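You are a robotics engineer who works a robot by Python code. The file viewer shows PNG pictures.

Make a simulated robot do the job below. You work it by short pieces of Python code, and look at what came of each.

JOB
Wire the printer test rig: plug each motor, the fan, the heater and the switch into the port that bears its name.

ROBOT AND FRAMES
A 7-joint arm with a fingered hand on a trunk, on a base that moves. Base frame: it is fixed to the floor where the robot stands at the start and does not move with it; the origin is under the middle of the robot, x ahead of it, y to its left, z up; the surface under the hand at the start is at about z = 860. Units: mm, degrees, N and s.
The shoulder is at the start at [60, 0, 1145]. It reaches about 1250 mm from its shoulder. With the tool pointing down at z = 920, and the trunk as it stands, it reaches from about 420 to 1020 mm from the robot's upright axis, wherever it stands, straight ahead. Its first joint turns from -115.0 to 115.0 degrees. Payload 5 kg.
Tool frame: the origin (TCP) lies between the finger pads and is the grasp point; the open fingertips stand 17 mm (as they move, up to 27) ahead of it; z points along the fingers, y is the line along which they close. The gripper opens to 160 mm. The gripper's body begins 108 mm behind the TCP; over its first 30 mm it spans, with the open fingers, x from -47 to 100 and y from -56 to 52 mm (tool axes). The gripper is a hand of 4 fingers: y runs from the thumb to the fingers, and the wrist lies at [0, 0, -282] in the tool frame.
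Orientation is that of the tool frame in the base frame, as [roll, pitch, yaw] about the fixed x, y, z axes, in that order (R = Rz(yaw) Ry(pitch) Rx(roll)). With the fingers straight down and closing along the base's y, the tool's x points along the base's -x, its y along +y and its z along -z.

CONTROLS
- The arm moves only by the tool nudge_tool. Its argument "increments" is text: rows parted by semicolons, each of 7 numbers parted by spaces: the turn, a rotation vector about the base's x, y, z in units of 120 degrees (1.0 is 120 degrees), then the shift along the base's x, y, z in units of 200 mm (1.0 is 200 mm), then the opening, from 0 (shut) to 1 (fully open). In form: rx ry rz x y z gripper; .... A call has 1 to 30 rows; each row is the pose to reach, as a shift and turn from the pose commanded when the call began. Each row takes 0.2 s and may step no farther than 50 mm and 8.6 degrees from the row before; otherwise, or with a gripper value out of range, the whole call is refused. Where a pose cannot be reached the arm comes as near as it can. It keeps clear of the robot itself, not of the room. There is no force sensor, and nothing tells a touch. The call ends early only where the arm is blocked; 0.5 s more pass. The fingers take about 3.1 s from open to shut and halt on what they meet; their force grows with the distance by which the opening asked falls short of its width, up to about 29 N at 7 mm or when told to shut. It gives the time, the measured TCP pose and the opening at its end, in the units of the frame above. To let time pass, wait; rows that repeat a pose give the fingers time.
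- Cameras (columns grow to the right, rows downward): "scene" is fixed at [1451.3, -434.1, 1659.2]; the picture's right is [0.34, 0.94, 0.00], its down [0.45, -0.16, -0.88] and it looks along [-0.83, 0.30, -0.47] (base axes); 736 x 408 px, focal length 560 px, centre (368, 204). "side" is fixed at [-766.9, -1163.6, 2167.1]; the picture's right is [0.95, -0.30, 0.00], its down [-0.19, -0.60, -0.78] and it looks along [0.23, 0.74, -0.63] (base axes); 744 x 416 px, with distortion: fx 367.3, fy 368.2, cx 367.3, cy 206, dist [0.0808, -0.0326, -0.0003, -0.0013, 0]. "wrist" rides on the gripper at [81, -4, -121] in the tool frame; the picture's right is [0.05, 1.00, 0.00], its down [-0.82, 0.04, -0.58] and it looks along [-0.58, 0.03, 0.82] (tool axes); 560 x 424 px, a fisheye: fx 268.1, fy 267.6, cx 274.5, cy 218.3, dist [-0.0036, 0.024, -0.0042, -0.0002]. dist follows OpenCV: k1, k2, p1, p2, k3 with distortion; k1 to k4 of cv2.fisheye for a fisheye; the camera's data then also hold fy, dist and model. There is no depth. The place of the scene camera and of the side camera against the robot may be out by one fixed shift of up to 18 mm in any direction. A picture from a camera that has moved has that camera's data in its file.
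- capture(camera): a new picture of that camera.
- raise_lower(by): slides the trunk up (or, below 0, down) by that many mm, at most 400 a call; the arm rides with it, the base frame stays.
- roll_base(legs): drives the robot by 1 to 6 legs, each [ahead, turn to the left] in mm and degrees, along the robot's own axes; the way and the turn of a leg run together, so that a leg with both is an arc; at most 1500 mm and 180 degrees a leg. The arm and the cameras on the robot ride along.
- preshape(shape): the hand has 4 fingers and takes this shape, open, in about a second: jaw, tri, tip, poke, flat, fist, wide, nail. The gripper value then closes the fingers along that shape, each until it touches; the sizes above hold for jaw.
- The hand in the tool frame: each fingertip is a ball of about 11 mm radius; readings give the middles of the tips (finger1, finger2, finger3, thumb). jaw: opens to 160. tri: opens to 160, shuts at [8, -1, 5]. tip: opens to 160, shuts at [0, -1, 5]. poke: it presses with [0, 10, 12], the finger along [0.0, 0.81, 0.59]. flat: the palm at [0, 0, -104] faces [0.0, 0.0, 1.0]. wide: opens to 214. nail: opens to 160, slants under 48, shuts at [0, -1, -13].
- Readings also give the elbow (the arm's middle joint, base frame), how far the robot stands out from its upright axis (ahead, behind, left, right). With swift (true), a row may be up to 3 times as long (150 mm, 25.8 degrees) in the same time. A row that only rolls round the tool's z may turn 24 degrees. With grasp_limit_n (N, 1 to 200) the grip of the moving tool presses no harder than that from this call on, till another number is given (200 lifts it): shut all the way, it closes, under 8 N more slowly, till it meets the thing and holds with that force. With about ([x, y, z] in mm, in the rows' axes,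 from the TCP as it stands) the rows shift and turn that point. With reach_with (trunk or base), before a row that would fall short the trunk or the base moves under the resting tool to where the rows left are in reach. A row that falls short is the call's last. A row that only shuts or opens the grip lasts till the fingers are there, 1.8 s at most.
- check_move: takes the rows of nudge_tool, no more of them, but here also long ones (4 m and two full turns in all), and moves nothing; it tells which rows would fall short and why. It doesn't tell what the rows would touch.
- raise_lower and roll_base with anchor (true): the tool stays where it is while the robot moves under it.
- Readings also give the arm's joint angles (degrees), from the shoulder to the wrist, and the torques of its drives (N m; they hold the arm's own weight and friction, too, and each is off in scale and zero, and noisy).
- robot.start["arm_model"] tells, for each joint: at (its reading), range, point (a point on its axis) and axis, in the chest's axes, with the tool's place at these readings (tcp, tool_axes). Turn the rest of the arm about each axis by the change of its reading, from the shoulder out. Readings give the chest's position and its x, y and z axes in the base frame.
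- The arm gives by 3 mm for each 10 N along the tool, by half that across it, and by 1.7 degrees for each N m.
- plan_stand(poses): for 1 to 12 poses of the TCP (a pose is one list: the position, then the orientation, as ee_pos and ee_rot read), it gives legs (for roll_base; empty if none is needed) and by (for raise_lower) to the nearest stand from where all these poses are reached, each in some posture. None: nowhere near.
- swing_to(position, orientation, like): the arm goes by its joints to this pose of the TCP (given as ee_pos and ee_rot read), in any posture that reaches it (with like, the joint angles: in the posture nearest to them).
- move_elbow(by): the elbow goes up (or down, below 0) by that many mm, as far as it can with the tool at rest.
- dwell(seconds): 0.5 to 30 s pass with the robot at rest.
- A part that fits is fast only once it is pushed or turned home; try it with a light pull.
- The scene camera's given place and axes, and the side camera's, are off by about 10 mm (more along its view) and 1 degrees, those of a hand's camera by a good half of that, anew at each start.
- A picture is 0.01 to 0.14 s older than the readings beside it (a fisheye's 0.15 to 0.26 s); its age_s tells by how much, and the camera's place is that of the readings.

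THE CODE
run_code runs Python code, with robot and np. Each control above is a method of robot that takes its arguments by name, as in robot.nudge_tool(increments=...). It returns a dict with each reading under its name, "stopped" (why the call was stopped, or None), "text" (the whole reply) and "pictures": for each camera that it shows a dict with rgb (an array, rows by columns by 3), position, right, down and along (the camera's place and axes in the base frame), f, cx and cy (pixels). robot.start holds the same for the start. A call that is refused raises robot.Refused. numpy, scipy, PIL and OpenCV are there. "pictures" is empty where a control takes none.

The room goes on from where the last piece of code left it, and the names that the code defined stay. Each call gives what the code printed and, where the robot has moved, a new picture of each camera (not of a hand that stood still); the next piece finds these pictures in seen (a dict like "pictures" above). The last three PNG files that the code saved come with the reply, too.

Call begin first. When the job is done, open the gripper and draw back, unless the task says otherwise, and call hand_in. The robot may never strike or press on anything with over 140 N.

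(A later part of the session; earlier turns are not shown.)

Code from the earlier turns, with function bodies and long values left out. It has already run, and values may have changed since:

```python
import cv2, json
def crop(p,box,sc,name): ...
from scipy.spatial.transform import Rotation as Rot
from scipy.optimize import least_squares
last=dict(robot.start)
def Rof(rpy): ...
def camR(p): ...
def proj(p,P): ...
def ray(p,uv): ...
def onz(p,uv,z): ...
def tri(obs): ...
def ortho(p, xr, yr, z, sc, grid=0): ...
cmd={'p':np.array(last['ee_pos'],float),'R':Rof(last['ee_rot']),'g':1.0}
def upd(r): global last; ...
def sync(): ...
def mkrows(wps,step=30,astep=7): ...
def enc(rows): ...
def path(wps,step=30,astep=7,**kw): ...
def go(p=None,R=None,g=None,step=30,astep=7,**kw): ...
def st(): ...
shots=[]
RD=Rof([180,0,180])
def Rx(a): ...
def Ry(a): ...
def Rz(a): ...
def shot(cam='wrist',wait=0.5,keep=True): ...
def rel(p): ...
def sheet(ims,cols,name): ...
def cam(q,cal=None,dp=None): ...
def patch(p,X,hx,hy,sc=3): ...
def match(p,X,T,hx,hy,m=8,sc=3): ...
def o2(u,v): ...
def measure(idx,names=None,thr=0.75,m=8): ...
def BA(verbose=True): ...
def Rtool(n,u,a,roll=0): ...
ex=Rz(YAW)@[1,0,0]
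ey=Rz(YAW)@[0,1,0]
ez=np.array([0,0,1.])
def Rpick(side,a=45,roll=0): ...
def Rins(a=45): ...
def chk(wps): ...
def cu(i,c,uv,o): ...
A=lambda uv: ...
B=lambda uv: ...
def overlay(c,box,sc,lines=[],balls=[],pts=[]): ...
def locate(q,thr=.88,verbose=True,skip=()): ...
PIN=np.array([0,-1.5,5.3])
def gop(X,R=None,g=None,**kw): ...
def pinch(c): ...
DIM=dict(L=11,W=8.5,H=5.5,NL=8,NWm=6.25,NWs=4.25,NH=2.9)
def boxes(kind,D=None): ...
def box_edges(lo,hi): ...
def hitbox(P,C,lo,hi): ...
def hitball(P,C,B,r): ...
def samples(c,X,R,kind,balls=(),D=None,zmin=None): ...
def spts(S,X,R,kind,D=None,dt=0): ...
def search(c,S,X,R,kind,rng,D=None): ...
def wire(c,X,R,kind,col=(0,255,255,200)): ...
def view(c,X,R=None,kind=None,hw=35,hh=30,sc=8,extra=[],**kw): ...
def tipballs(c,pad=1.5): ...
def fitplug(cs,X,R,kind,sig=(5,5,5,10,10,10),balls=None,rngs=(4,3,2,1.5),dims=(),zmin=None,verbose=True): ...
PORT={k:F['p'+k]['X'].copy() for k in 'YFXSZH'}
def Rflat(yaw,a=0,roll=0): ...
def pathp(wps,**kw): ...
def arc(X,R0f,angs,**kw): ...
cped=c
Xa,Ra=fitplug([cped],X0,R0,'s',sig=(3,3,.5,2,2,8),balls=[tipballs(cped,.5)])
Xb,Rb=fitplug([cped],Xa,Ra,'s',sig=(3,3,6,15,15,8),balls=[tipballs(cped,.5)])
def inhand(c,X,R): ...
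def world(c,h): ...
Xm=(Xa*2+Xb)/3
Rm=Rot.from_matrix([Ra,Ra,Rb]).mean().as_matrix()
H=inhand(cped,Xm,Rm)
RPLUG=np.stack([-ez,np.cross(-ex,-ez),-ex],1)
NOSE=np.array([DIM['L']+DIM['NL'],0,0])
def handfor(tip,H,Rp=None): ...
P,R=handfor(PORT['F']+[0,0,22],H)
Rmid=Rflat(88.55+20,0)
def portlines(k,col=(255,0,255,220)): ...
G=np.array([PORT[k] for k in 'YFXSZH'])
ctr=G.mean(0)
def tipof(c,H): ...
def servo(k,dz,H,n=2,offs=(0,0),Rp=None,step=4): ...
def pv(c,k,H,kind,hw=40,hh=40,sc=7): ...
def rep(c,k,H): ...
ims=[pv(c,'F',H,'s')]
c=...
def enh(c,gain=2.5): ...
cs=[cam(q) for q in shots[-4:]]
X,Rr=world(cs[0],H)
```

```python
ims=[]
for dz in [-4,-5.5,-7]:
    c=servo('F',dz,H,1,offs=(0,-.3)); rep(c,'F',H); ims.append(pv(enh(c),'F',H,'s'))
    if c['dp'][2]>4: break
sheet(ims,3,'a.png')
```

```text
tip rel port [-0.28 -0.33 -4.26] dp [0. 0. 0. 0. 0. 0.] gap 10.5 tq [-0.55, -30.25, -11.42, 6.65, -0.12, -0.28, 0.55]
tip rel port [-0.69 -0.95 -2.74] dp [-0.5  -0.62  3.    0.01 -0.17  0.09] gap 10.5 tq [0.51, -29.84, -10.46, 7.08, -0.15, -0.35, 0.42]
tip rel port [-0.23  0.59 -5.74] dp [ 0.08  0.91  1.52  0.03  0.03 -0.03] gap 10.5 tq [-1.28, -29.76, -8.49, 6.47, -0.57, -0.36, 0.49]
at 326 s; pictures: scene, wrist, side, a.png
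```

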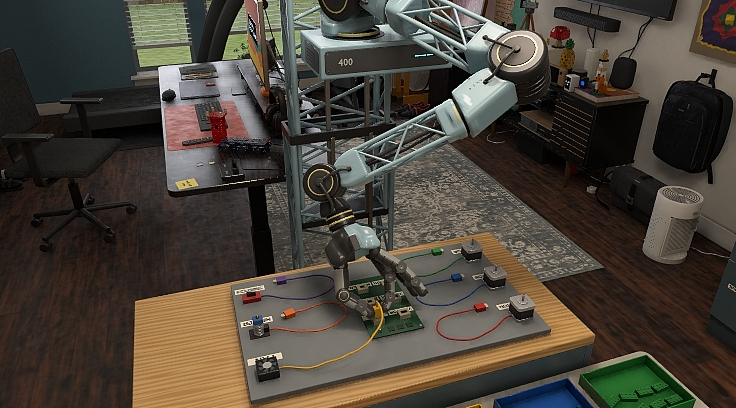

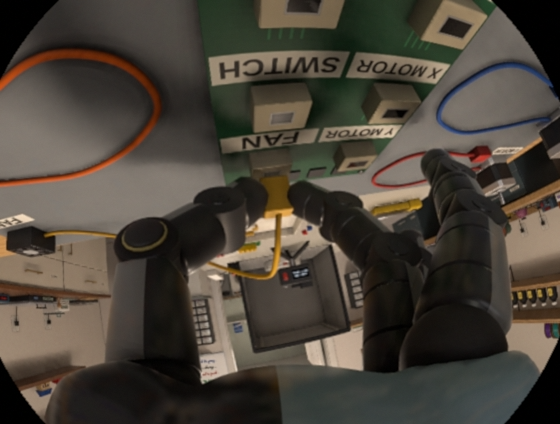

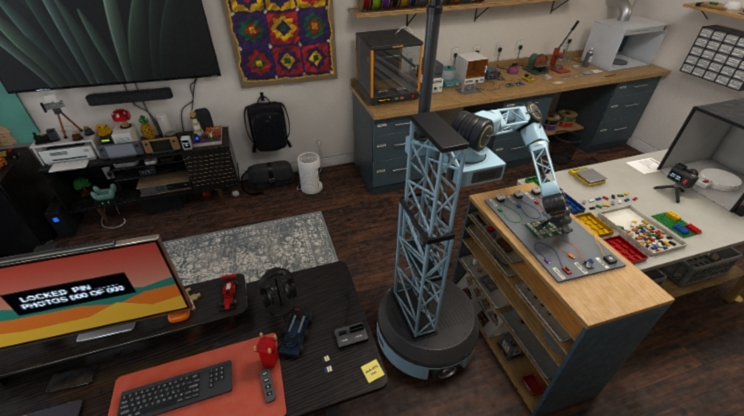

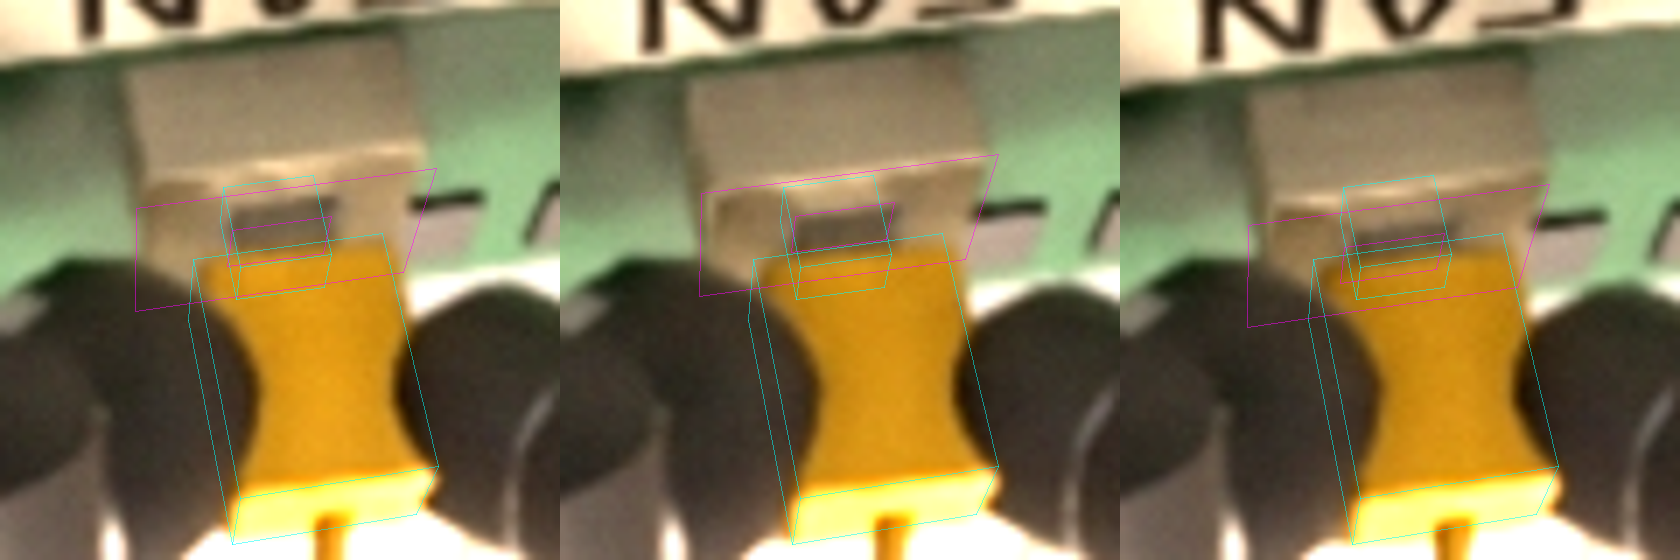

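```python
def cast(c,uv):
    d=ray(c,uv);C=c['position']
    if d[2]>-.2: return None
    B=np.stack([ex,ey,ez],1);best=None
    for k,P in PORT.items():
        o=(C-P)@B;dd=d@B;t1=(np.array([-9.7,-12,-12])-o)/dd;t2=(np.array([9.7,12,0])-o)/dd
        tn=np.minimum(t1,t2).max();tf=np.maximum(t1,t2).min()
        if tf>tn and (best is None or tn<best): best=tn
    if best is not None: return C+d*best
    X=C+d*(881-C[2])/d[2]; l=(X-ctr)@B
    if -100<l[0]<97 and abs(l[1])<58: return X
    return None
def track(q,ref,verbose=False,vmax=150):
    g0=cv2.cvtColor(ref['rgb'],cv2.COLOR_RGB2GRAY);g1=cv2.cvtColor(q['rgb'],cv2.COLOR_RGB2GRAY)
    g1=np.clip(g1*(g0[:150].mean()/g1[:150].mean()),0,255).astype(np.uint8)
    m=np.zeros_like(g0);m[12:vmax,60:500]=255
    pts=cv2.goodFeaturesToTrack(g0,200,.04,6,mask=m).reshape(-1,2)
    XX=[cast(ref,u) for u in pts];ok=[x is not None for x in XX];pts=pts[ok];XX=np.array([x for x in XX if x is not None])
    q['dp']=ref['dp'].copy(); p1=proj(cam(q),XX).astype(np.float32)
    p1,stt,err=cv2.calcOpticalFlowPyrLK(g0,g1,pts.astype(np.float32),p1,winSize=(11,11),maxLevel=2,flags=cv2.OPTFLOW_USE_INITIAL_FLOW)
    ok=stt.ravel()>0;XX=XX[ok];p1=p1[ok]
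    sol=least_squares(lambda d:np.concatenate([(d[:3]-ref['dp'][:3])/5,(d[3:]-ref['dp'][3:])/1,((proj(cam(q,None,d),XX)-p1)/.2).ravel()]),q['dp'],loss='cauchy'); q['dp']=sol.x
    if verbose: print('track',len(XX),sol.x,np.median(np.abs(sol.fun))*.2)
    return cam(q)
REF=cam(shots[-7])
for q in shots[-6:]:
    c=track(q,REF,True); rep(c,'F',H)
def plugnow(c,H,kind,k=None):
    X,R=world(c,H); X,R=fitplug([c],X,R,kind,sig=(2,1.5,.5,2,3,4),balls=[tipballs(c,.5)],zmin=893.5 ,rngs=(3,2,1.5))
    return X,R
X,R=plugnow(c,H,'s'); e=X+R@NOSE-PORT['F']; print(e@ex,e@ey,e[2],np.degrees(Rot.from_matrix(RPLUG.T@R).as_rotvec()))
view(enh(c),X+R@[10,0,0],hw=40,hh=40,sc=10,extra=wire(c,X,R,'s')+portlines('F')).save('a.png')
```

```text
track 105 [ 0.06 -0.05  0.35 -0.06 -0.07  0.05] 0.04510557600984555
tip rel port [-0.19 -0.1   0.6 ] dp [ 0.06 -0.05  0.35 -0.06 -0.07  0.05] gap 10.6 tq [-1.28, -29.76, -8.49, 6.47, -0.57, -0.36, 0.49]
track 105 [-0.11 -0.24  0.87 -0.05 -0.11  0.04] 0.06057637598351562
tip rel port [-0.34 -0.3  -0.38] dp [-0.11 -0.24  0.87 -0.05 -0.11  0.04] gap 10.4 tq [-1.28, -29.76, -8.49, 6.47, -0.57, -0.36, 0.49]
track 105 [-0.29 -0.39  1.58 -0.03 -0.15  0.05] 0.07451383493943808
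tip rel port [-0.49 -0.43 -1.16] dp [-0.29 -0.39  1.58 -0.03 -0.15  0.05] gap 10.5 tq [-1.28, -29.76, -8.49, 6.47, -0.57, -0.36, 0.49]
track 105 [-0.09 -0.43  2.36  0.02 -0.17  0.07] 0.06980153657815436
tip rel port [-0.28 -0.75 -1.88] dp [-0.09 -0.43  2.36  0.02 -0.17  0.07] gap 10.5 tq [-1.28, -29.76, -8.49, 6.47, -0.57, -0.36, 0.49]
track 105 [-0.43 -0.56  2.94  0.01 -0.2   0.04] 0.07783983762428193
tip rel port [-0.6  -0.89 -2.8 ] dp [-0.43 -0.56  2.94  0.01 -0.2   0.04] gap 10.5 tq [-1.28, -29.76, -8.49, 6.47, -0.57, -0.36, 0.49]
track 105 [-0.55 -0.28  3.28 -0.07 -0.24  0.07] 0.07616636455728099
tip rel port [-0.71 -0.65 -3.96] dp [-0.55 -0.28  3.28 -0.07 -0.24  0.07] gap 10.5 tq [-1.28, -29.76, -8.49, 6.47, -0.57, -0.36, 0.49]
fit [ 608.96 -130.83  908.26] d [-1.04 -0.62 -0.11 -0.2   2.5  -1.36] sd [0.22 0.23 0.47 1.88 1.16 1.29] med 0.1942669637123546 43
0.18953201178413745 0.4085426024437486 -2.8904180471014342 [-0.28  2.74 -1.3 ]
at 326 s; pictures: a.png
```

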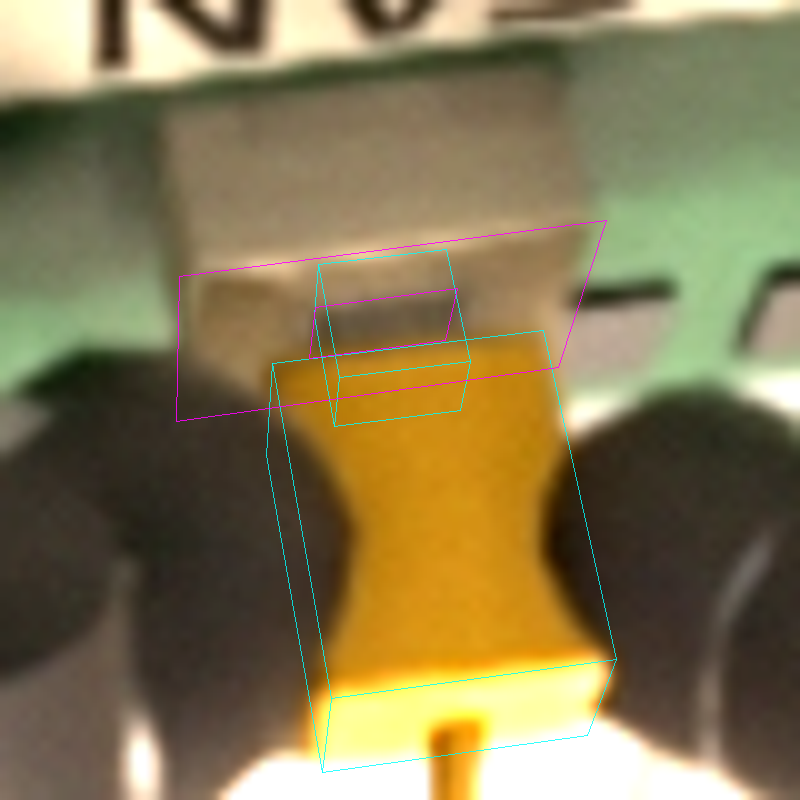

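```python
def push(k,dz,H,kind,offs=(0,0),Rp=None,ref=None,step=4,fit=True):
    T=PORT[k]+[0,0,dz]+ex*offs[0]+ey*offs[1]; P,R=handfor(T,H,Rp); go(P+servo.corr,R,step=step)
    c=track(shot(),ref or REF); e=tipof(c,H)-PORT[k]
    s='dz %.1f rigid tip %s dp %s gap %.1f tq %s'%(dz,np.array([e@ex,e@ey,e[2]]),c['dp'][:3],c['gap'],last['joint torques'][1:4])
    X,R=world(c,H)
    if fit:
        X,R=fitplug([c],X,R,kind,sig=(3,1.5,.5,2,3,4),balls=[tipballs(c,.5)],zmin=893.5,rngs=(4,3,2,1.5),verbose=False); e=X+R@NOSE-PORT[k]
        s+=' | fit tip %s ang %s'%(np.array([e@ex,e@ey,e[2]]),np.degrees(Rot.from_matrix(RPLUG.T@R).as_rotvec()))
    print(s)
    return c,view(enh(c,2),X+R@[10,0,0],hw=40,hh=40,sc=7,extra=wire(c,X,R,kind,(0,255,255,110))+portlines(k,(255,0,255,110)))
ims=[]
for dz in [-8.5,-10,-11.5]:
    c,im=push('F',dz,H,'s',(0,-.3)); ims.append(im)
    if c['dp'][2]>6: break
sheet(ims,3,'a.png')
```

```text
dz -8.5 rigid tip [-0.49 -1.4  -7.35] dp [-0.31 -0.98  1.39] gap 11.0 tq [-31.54, -10.13, 6.94] | fit tip [-0.02  0.65 -5.8 ] ang [-0.    2.12 -0.43]
dz -10.0 rigid tip [-0.72 -1.55 -8.  ] dp [-0.58 -1.15  2.24] gap 10.9 tq [-30.52, -8.99, 5.49] | fit tip [ 0.05  1.16 -6.11] ang [ 0.25  2.81 -1.87]
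dz -11.5 rigid tip [-0.75 -1.47 -8.57] dp [-0.61 -1.08  3.17] gap 11.3 tq [-30.34, -8.86, 5.78] | fit tip [ 0.36  0.84 -6.51] ang [ 0.21  3.62 -2.57]
at 330 s; pictures: scene, wrist, side, a.png
```

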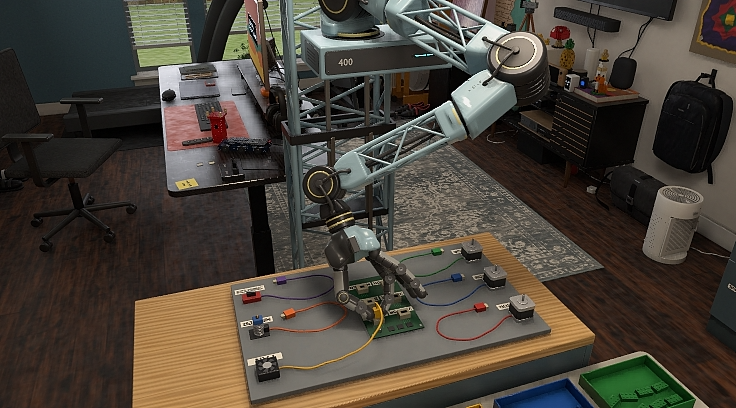

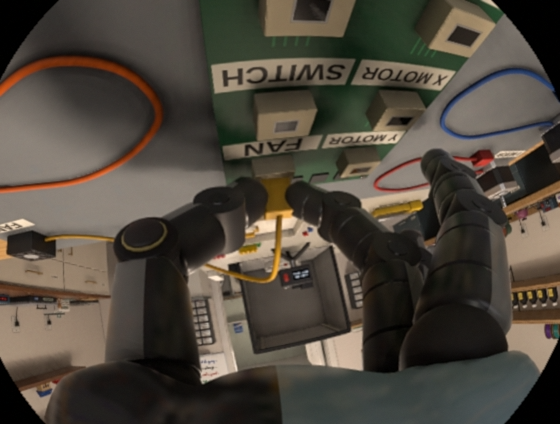

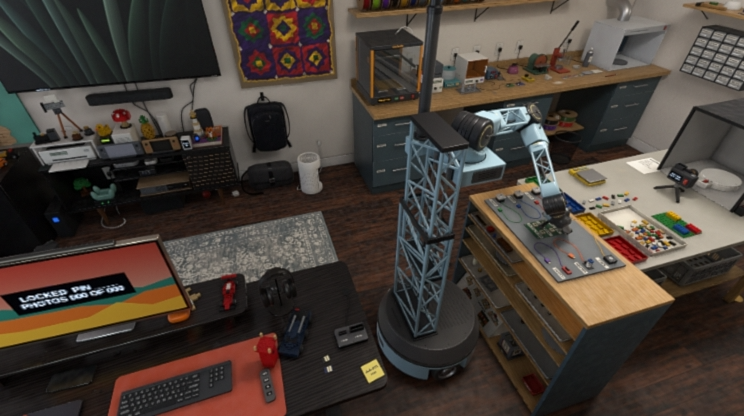

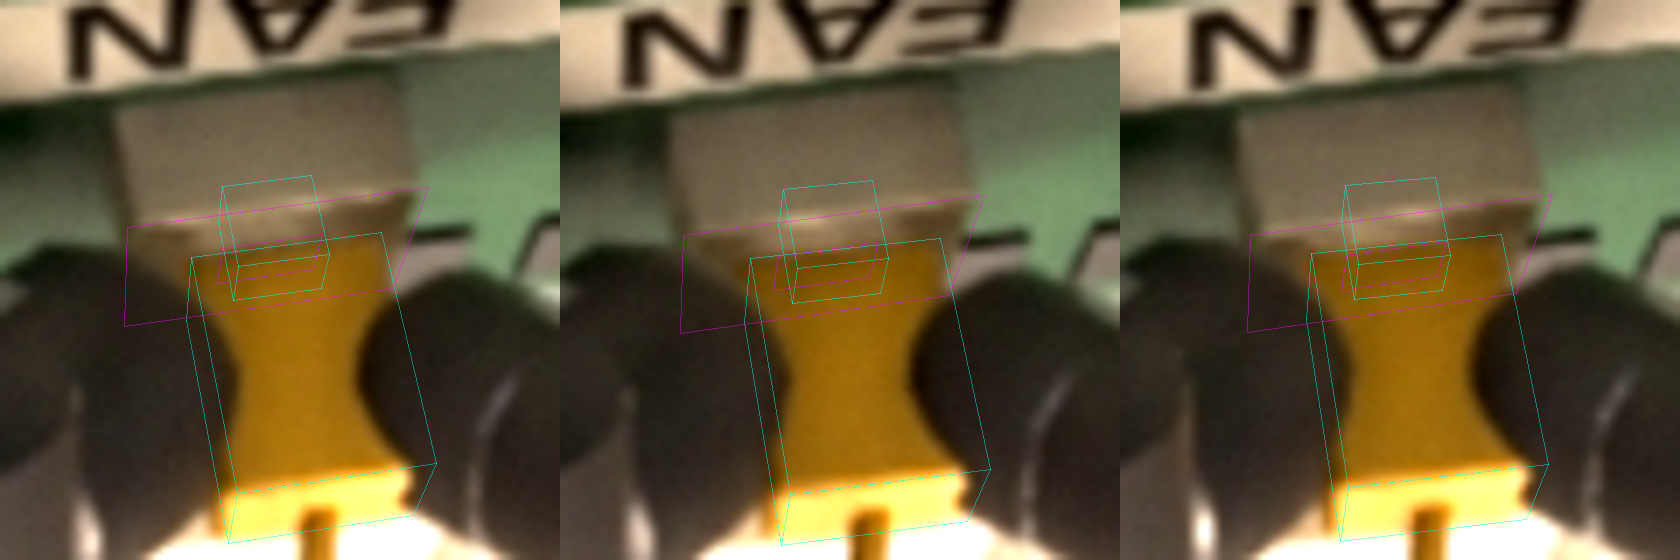

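```python
go(cmd['p']+[0,0,3],step=1.5); go(g=.16); c=track(shot(wait=1),REF,True); i1=view(enh(c,2),PORT['F']+[0,0,8],hw=40,hh=40,sc=7)
go(cmd['p']-cmd['R'][:,2]*30,step=6); 
go([590,-131,935],Rins(50),g=.3,step=8); c=locate(shot())
Xs=PORT['F']+[0,0,DIM['L']]
X,R=fitplug([c],Xs,RPLUG,'s',sig=(3,1,.5,3,3,3),zmin=893.3); print(X-Xs)
sheet([i1,view(enh(c,1.6),Xs,hw=40,hh=40,sc=7),view(enh(c,1.6),Xs,hw=40,hh=40,sc=7,extra=wire(c,Xs,RPLUG,'s')+portlines('F'))],3,'a.png')
```

```text
track 105 [-0.26 -0.04  0.2   0.01 -0.16  0.01] 0.25400562783811154
loc ['s2', 'lY', 'lF', 'lS', 'pY'] dp [-0.25 -0.62 -0.13  0.06  0.02 -0.04] meas [ 0.1 -1.1 -1.1] rms 0.09623014328380934
fit [ 609.32 -131.57  904.26] d [-0.89  0.74  0.31  0.    2.81 -2.03] sd [0.26 0.18 0.47 1.8  1.2  1.  ] med 0.27527685467737556 81
[-0.33 -0.73  0.89]
at 336 s; pictures: scene, wrist, side, a.png
```

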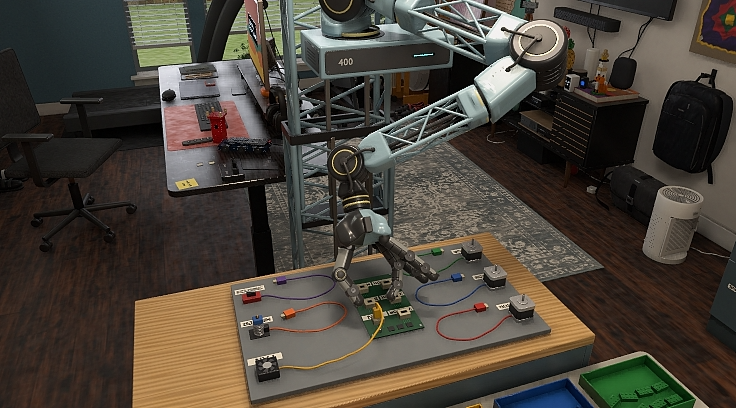

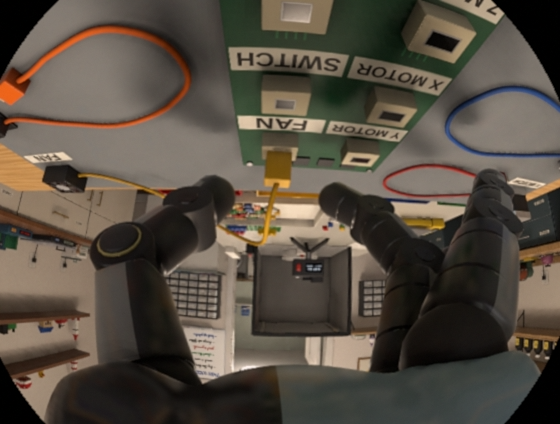

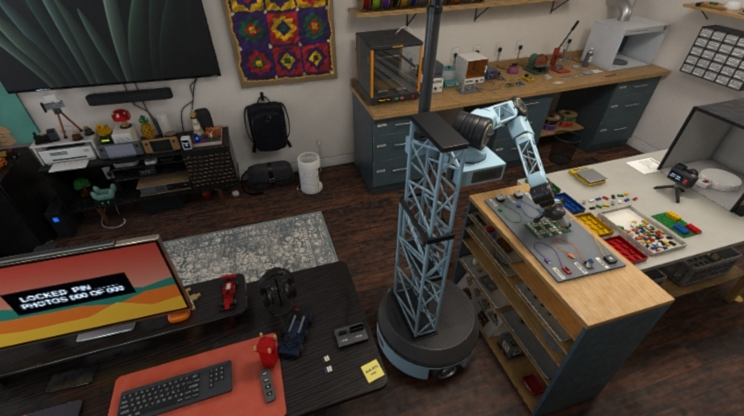

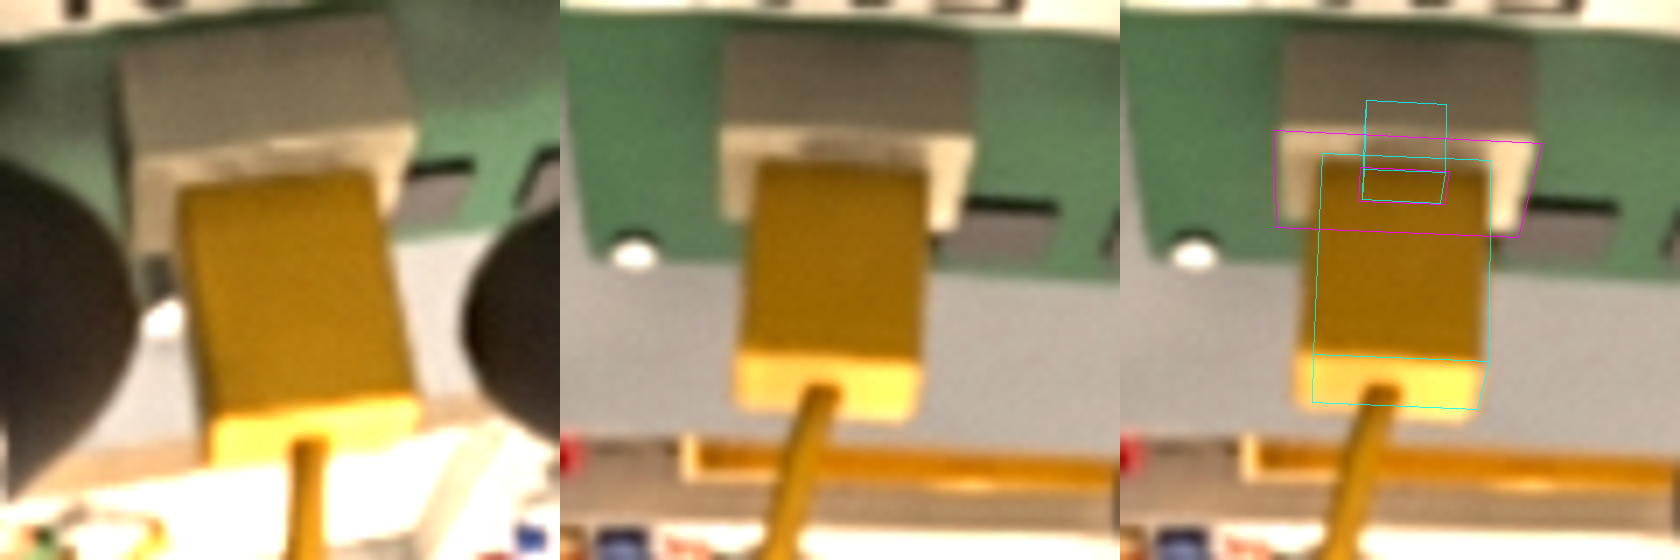

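```python
def seatfit(c,k,kind,bal=True):
    Xs=PORT[k]+[0,0,DIM['L']+.5]
    X,R=fitplug([c],Xs,RPLUG,kind,sig=(3,1,.4,2,2,3),zmin=893.3,balls=[tipballs(c,.5)] if bal else None,verbose=False)
    e=X-PORT[k]-[0,0,DIM['L']]; return X,R,np.array([e@ex,e@ey,e[2]])
Rg=Rins(58); Pg=PORT['F']+[0,-.3,15]
gop(Pg-Rg[:,2]*20,Rg,.17,step=6); gop(Pg,Rg,step=4)
c0=shot(); c=locate(c0); c=track(c0,REF,True); REF2=c; print(seatfit(c,'F','s')[2])
ims=[view(enh(c,2),PORT['F']+[0,0,8],hw=40,hh=40,sc=7)]
go(g=.03,grasp_limit_n=15); p0=cmd['p'].copy()
for dz in [0,-3,-5.5,0,1.5,2.5,0]:
    go(p0+[0,0,dz],step=1.5); c=track(shot(),REF2); print(dz,'dp',c['dp'][:3],'plug',seatfit(c,'F','s')[2],c['gap'],last['joint torques'][1:4])
    if dz in(-5.5,2.5): ims.append(view(enh(c,2),PORT['F']+[0,0,8],hw=40,hh=40,sc=7))
go(g=.17); c=track(shot(wait=1),REF2); print(seatfit(c,'F','s')[2]); ims.append(view(enh(c,2),PORT['F']+[0,0,8],hw=40,hh=40,sc=7))
sheet(ims,2,'a.png')
```

```text
loc ['lS', 'pY'] dp [ 0.06 -0.09 -0.5  -0.04  0.02  0.1 ] meas [ 2.13 -0.24 -0.57] rms 0.0220833601874186
track 102 [ 0.26 -0.09 -0.4  -0.16  0.12 -0.03] 0.6574049361576755
[-0.04 -0.29  0.76]
0 dp [ 0.63 -0.17 -0.7 ] plug [-0.04  0.46  0.84] 14.1 [-32.96, -13.31, 8.44]
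-3 dp [ 0.74 -0.38  1.82] plug [-0.13  0.56  1.13] 13.7 [-29.66, -10.2, 7.72]
-5.5 dp [ 0.86 -0.55  3.4 ] plug [-0.12  0.47  0.59] 13.7 [-28.85, -9.46, 6.54]
0 dp [ 0.82 -0.48 -1.21] plug [-0.1   0.31  0.53] 13.4 [-33.74, -12.71, 8.14]
1.5 dp [ 1.   -0.34 -2.3 ] plug [-0.12  0.46  0.81] 13.3 [-33.77, -17.16, 6.94]
2.5 dp [ 0.88 -0.14 -2.68] plug [-0.02  0.65  0.74] 12.7 [-36.8, -17.19, 7.65]
0 dp [ 0.33 -0.31 -0.71] plug [-0.1   0.56  0.72] 12.7 [-32.7, -13.05, 7.64]
[-0.11  0.03  0.69]
at 351 s; pictures: scene, wrist, side, a.png
```

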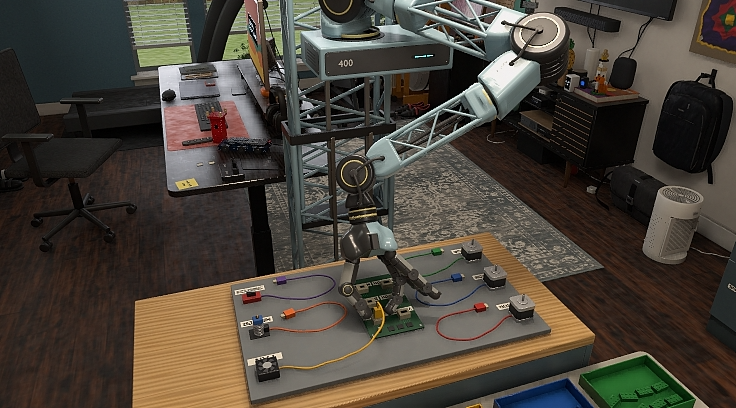

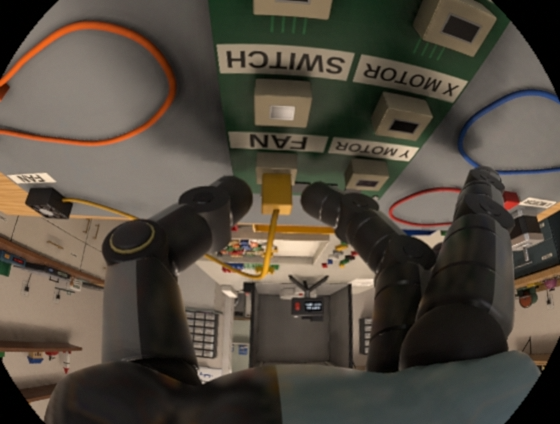

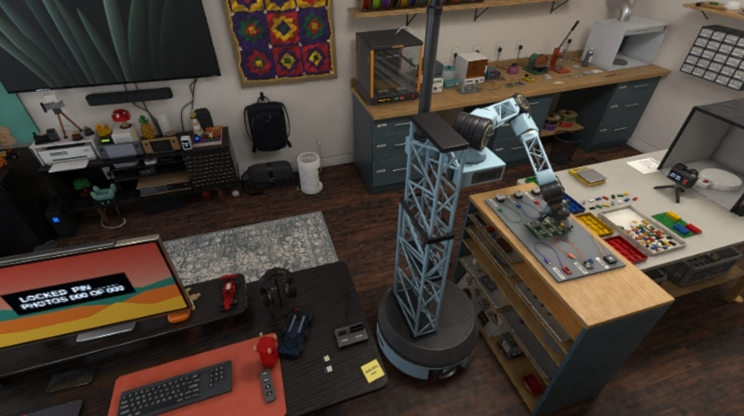

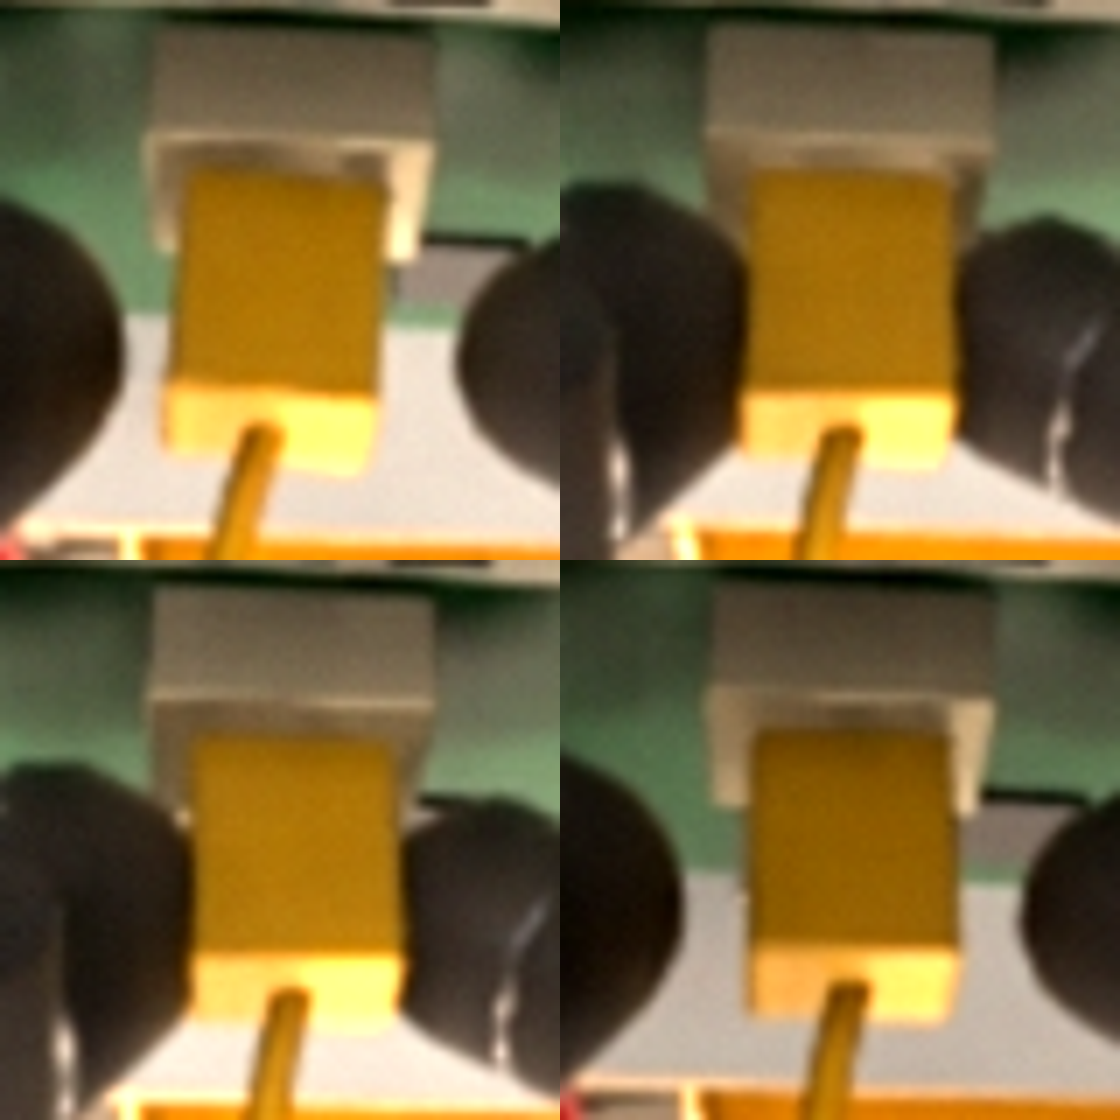

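```python
go(g=.2); go(cmd['p']-cmd['R'][:,2]*45,step=10); go([560,-90,1000],RD,step=20)
def look(xy,yaw,kind,z=925,a=25,guess=None):
    gop([xy[0],xy[1],z+40],Rflat(yaw,a),.175,step=20,grasp_limit_n=200); gop([xy[0],xy[1],z],step=10); c=locate(shot())
    X,R=fitplug([c],[*(guess if guess is not None else xy),881],Rz(yaw),kind,sig=(5,5,.1,.3,.3,10),rngs=(6,4,2,1.5),balls=[tipballs(c)])
    yw=np.degrees(np.arctan2(R[1,0],R[0,0])); print('yaw',yw)
    view(enh(c,1.5),X,R,kind,hw=60,hh=45).save('a.png'); return c,X,yw
go([540,0,1000],Rflat(135,10),step=20)
c,Xp,yw=look([524.6,96.5],88.55,'m')
```

```text
loc ['s3', 'mY', 'mX'] dp [ 0.75 -0.8  -0.41 -0.04  0.07  0.07] meas [ 0.46 -0.32  0.1 ] rms 0.037311016622334596
fit [524.38  97.02 881.  ] d [ 0.52  0.23 -0.   -0.    0.   -0.95] sd [0.16 0.14 0.1  0.3  0.3  0.79] med 0.13724201749899875 85
yaw 87.59880011290898
at 361 s; pictures: scene, wrist, side, a.png
```

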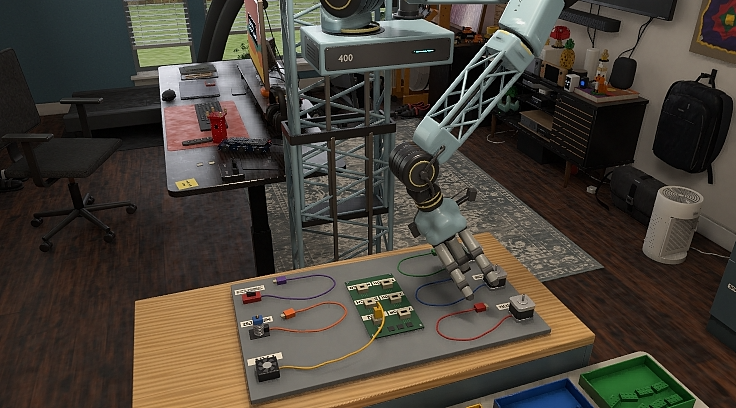

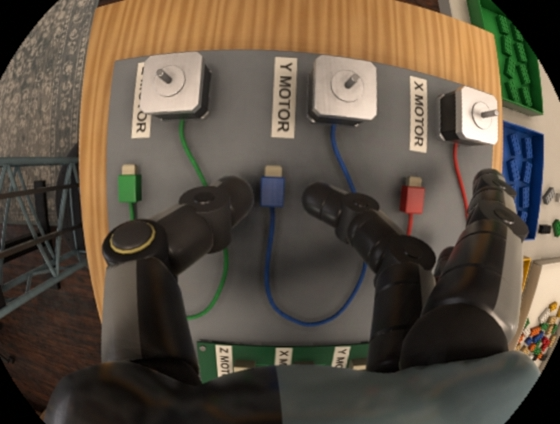

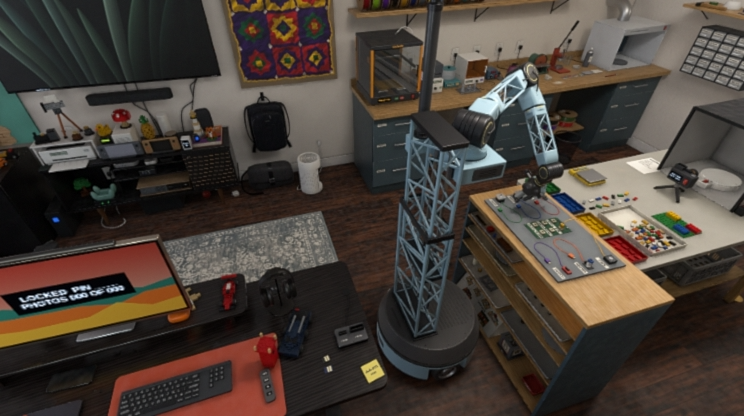

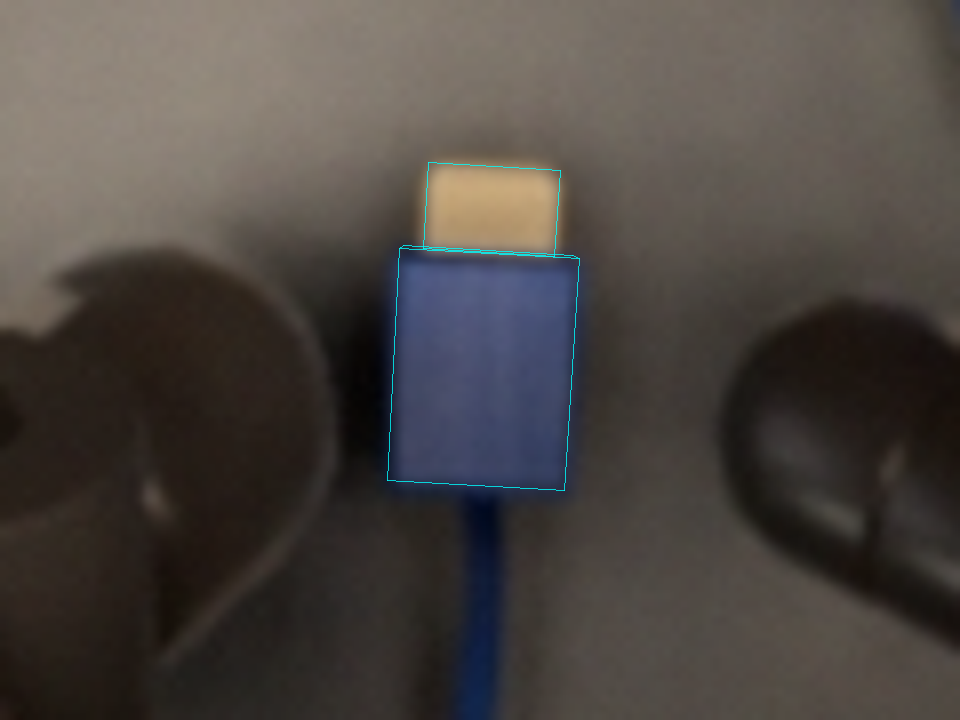

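```python
def pick(X,yaw,kind,back=1.5,zc=886.4):
    R=Rflat(yaw,0); T=np.array(X)-back*R[:,0]-0.5*R[:,1]
    gop([T[0],T[1],925],R,.175,step=10); gop([T[0],T[1],899],step=8); c=locate(shot())
    e=(np.array([T[0],T[1],899])-pinch(c)); e[2]=np.clip(e[2],-.7,.7)
    gop(np.array([T[0],T[1],890])+e,step=5); gop(np.array([T[0],T[1],zc])+e,step=2); c=locate(shot(),verbose=False); print('down',pinch(c),c['tp']-c['cp'],last['joint torques'])
    ims=[view(enh(c,2),X,Rz(yaw),kind)]
    go(g=.04,grasp_limit_n=5); c=locate(shot(wait=1),verbose=False); print(c['gap'],c['tips'],pinch(c)); ims.append(view(enh(c,2),X,Rz(yaw),kind))
    go(cmd['p']+[0,0,8],step=4); go(cmd['p']+[0,0,10],step=5); c=locate(shot(wait=1),verbose=False); print(c['gap'],c['tips']); ims.append(view(enh(c,2),X+[0,0,17],Rz(yaw),kind))
    sheet(ims,3,'a.png'); return c
c=pick(Xp,88.0,'m')
```

```text
loc ['s3', 'pY', 'pX', 'pS', 'pZ', 'mY', 'mX'] dp [ 0.29 -0.7  -0.89 -0.28  0.1   0.31] meas [ 0.57 -2.29  0.8 ] rms 0.11387062050665075
down [523.31  96.03 887.94] [ 0.15 -0.13  0.3 ] [-0.14, -33.92, -10.22, 3.81, -0.03, -0.04, 0.36]
15.5 [[29.6, 100.4, 1.1], [0.1, 15.8, 6.2], [-30.0, 101.3, 0.8], [0.9, -20.0, 3.6]] [522.72  95.83 887.73]
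14.7 [[30.7, 99.9, 1.6], [0.1, 15.8, 6.2], [-29.8, 100.2, 2.3], [0.9, -20.0, 3.6]]
at 370 s; pictures: scene, wrist, side, a.png
```

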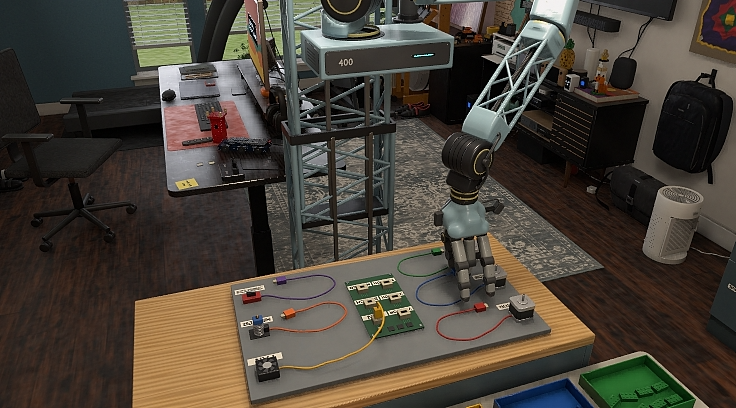

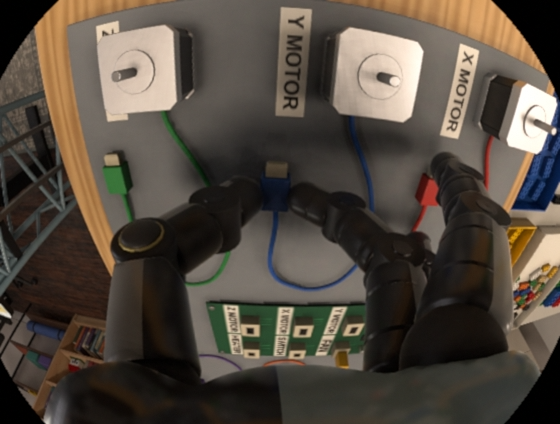

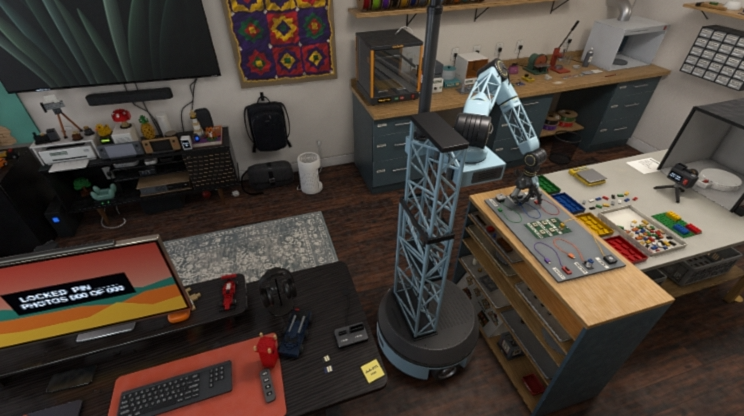

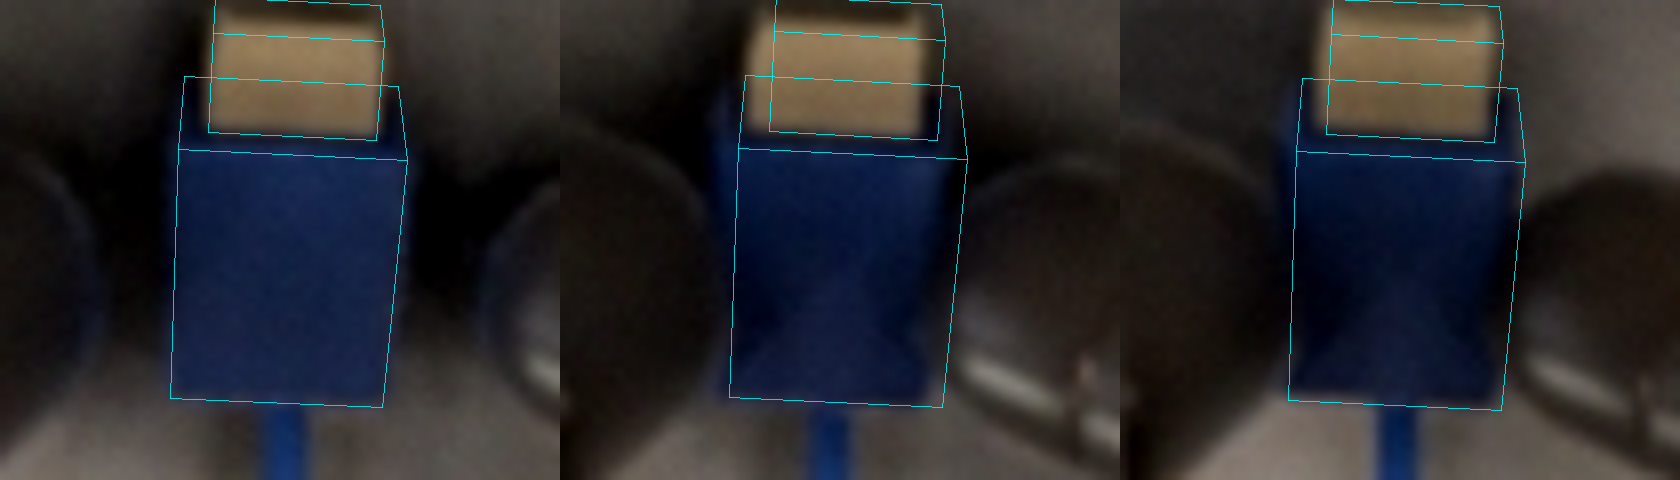

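```python
gop([524,95,938],step=8); z=938
wp=[([520,50,z],Rflat(130)),([512,0,z],Rflat(180)),([505,-40,z],Rflat(225)),([501,-70,z],Rflat(268.55))]
r=robot.check_move(increments=enc([(np.array(X,float)-R@PIN,R,cmd['g']) for X,R in wp+[([501,-70,901],Rflat(268.55)),([501,-70,901],Rflat(268.55,55,5))]])); print(r['text'].split('\n')[0])
pathp(wp,step=10,astep=6); st()
def hover(k,yaw,kind):
    gop([PORT[k][0],PORT[k][1],912],Rflat(yaw),step=8)
    c=locate(shot()); print(c['gap'],c['tips'])
    Xh,Rh=fitplug([c],c['P']+c['R']@[1.5,-1.2,11.9],Rz(yaw),kind,sig=(2,2,.5,3,3,5),balls=[tipballs(c)]); print((Xh-c['P'])@c['R'],Rot.from_matrix(Rh).as_euler('xyz',degrees=True))
    view(enh(c,1.8),Xh,Rh,kind,hw=80,hh=60,sc=6).save('a.png'); return c,Xh,Rh
c,Xh,Rh=hover('Z',268.55,'m')
```

```text
every row is in reach
t 378.4 pos [499.3, -70.9, 942.8] rot [-179.9, -0.2, -91.4] err [-0.2  -0.94 -0.5 ] [-0.2  -0.09  0.05] gap 14.7 q [-52.4, 100.9, -63.8, 127.5, -64.7, -76.6, -79.3]
loc ['s1', 's2', 's4', 'lY', 'lF', 'pY', 'pS'] dp [-0.41 -0.42  0.07 -0.01 -0.03  0.03] meas [-1.15 -0.27  0.  ] rms 0.09874599686806047
14.7 [[30.7, 99.9, 1.6], [0.1, 15.8, 6.2], [-29.8, 100.2, 2.3], [0.9, -20.0, 3.6]]
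fit [499.71 -71.81 905.43] d [-0.15 -0.69 -0.04 -3.49 -0.42 -0.93] sd [0.31 0.43 0.47 2.1  1.83 1.59] med 0.17177771415639975 87
[ 1.35 -0.51 11.94] [ -3.48  -0.45 -92.36]
at 380 s; pictures: scene, wrist, side, a.png
```

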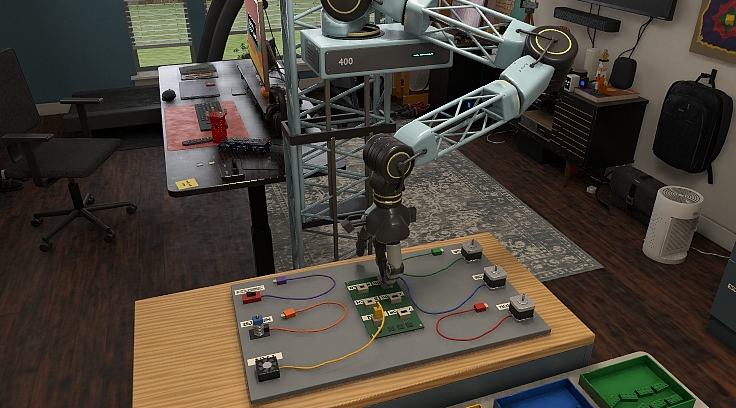

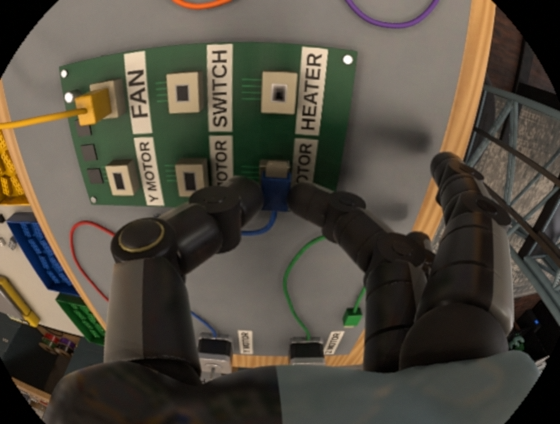

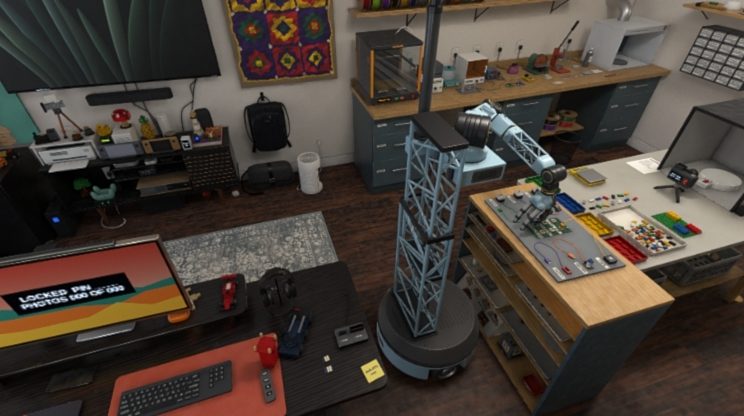

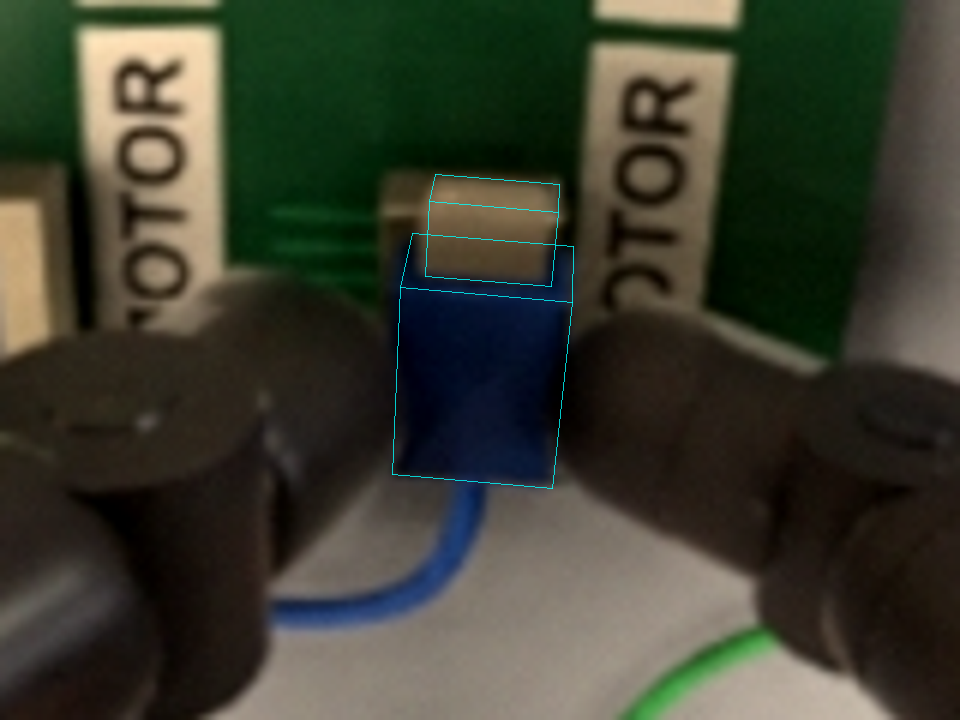

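```python
def deepen(k,yaw,kind,Xh,amax=55,roll=5,zd=899.6,zp=900.3,steps=(20,40,55)):
    n=Rz(yaw)@[1,0,0]; d=(PORT[k]+1.0*n-Xh); xy=(cmd['p']+cmd['R']@PIN+d)[:2]; Xt=PORT[k]+1.0*n+[0,0,6]
    ims=[]
    gop([*xy,906.5],step=3); gop([*xy,zd],step=1.2); c=locate(shot(),verbose=False); print('deep',pinch(c),c['gap'],last['joint torques'])
    ims.append(view(enh(c,1.8),Xt,Rz(yaw),kind,hw=42,hh=40,sc=6.5))
    a0=0
    for a1 in steps:
        arc([*xy,zp],lambda a:Rflat(yaw,a,roll*max(0,(a-25)/(amax-25))),np.arange(a0+2.5,a1+.1,2.5)); a0=a1
        c=locate(shot(),verbose=False); print(a1,pinch(c),c['gap'],c['tips'],last['joint torques'])
        ims.append(view(enh(c,1.8),Xt,Rz(yaw),kind,hw=42,hh=40,sc=6.5))
    sheet(ims,2,'a.png'); return c,xy,Xt
c,xy,Xt=deepen('Z',268.55,'m',Xh)
```

```text
deep [503.01 -69.47 901.75] 15.0 [-0.74, -29.88, -13.09, 6.74, -0.03, -0.2, 0.41]
20 [502.63 -69.58 900.59] 14.4 [[30.7, 99.9, 1.6], [0.2, 15.6, 5.6], [-29.8, 100.2, 2.3], [0.9, -20.0, 3.6]] [-0.57, -30.4, -14.24, 8.61, -0.6, 0.44, 0.32]
40 [502.97 -69.99 900.04] 12.4 [[30.7, 99.9, 1.6], [-0.9, 15.0, 5.6], [-29.8, 100.2, 2.3], [0.3, -18.7, 3.7]] [0.27, -32.48, -14.56, 7.36, -0.86, 0.41, 0.45]
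55 [502.68 -70.07 900.36] 12.5 [[30.7, 99.9, 1.6], [0.3, 14.2, 5.2], [-29.8, 100.2, 2.3], [0.3, -18.7, 3.7]] [-0.66, -34.32, -13.62, 7.33, -1.13, -0.68, 0.28]
at 394 s; pictures: scene, wrist, side, a.png
```

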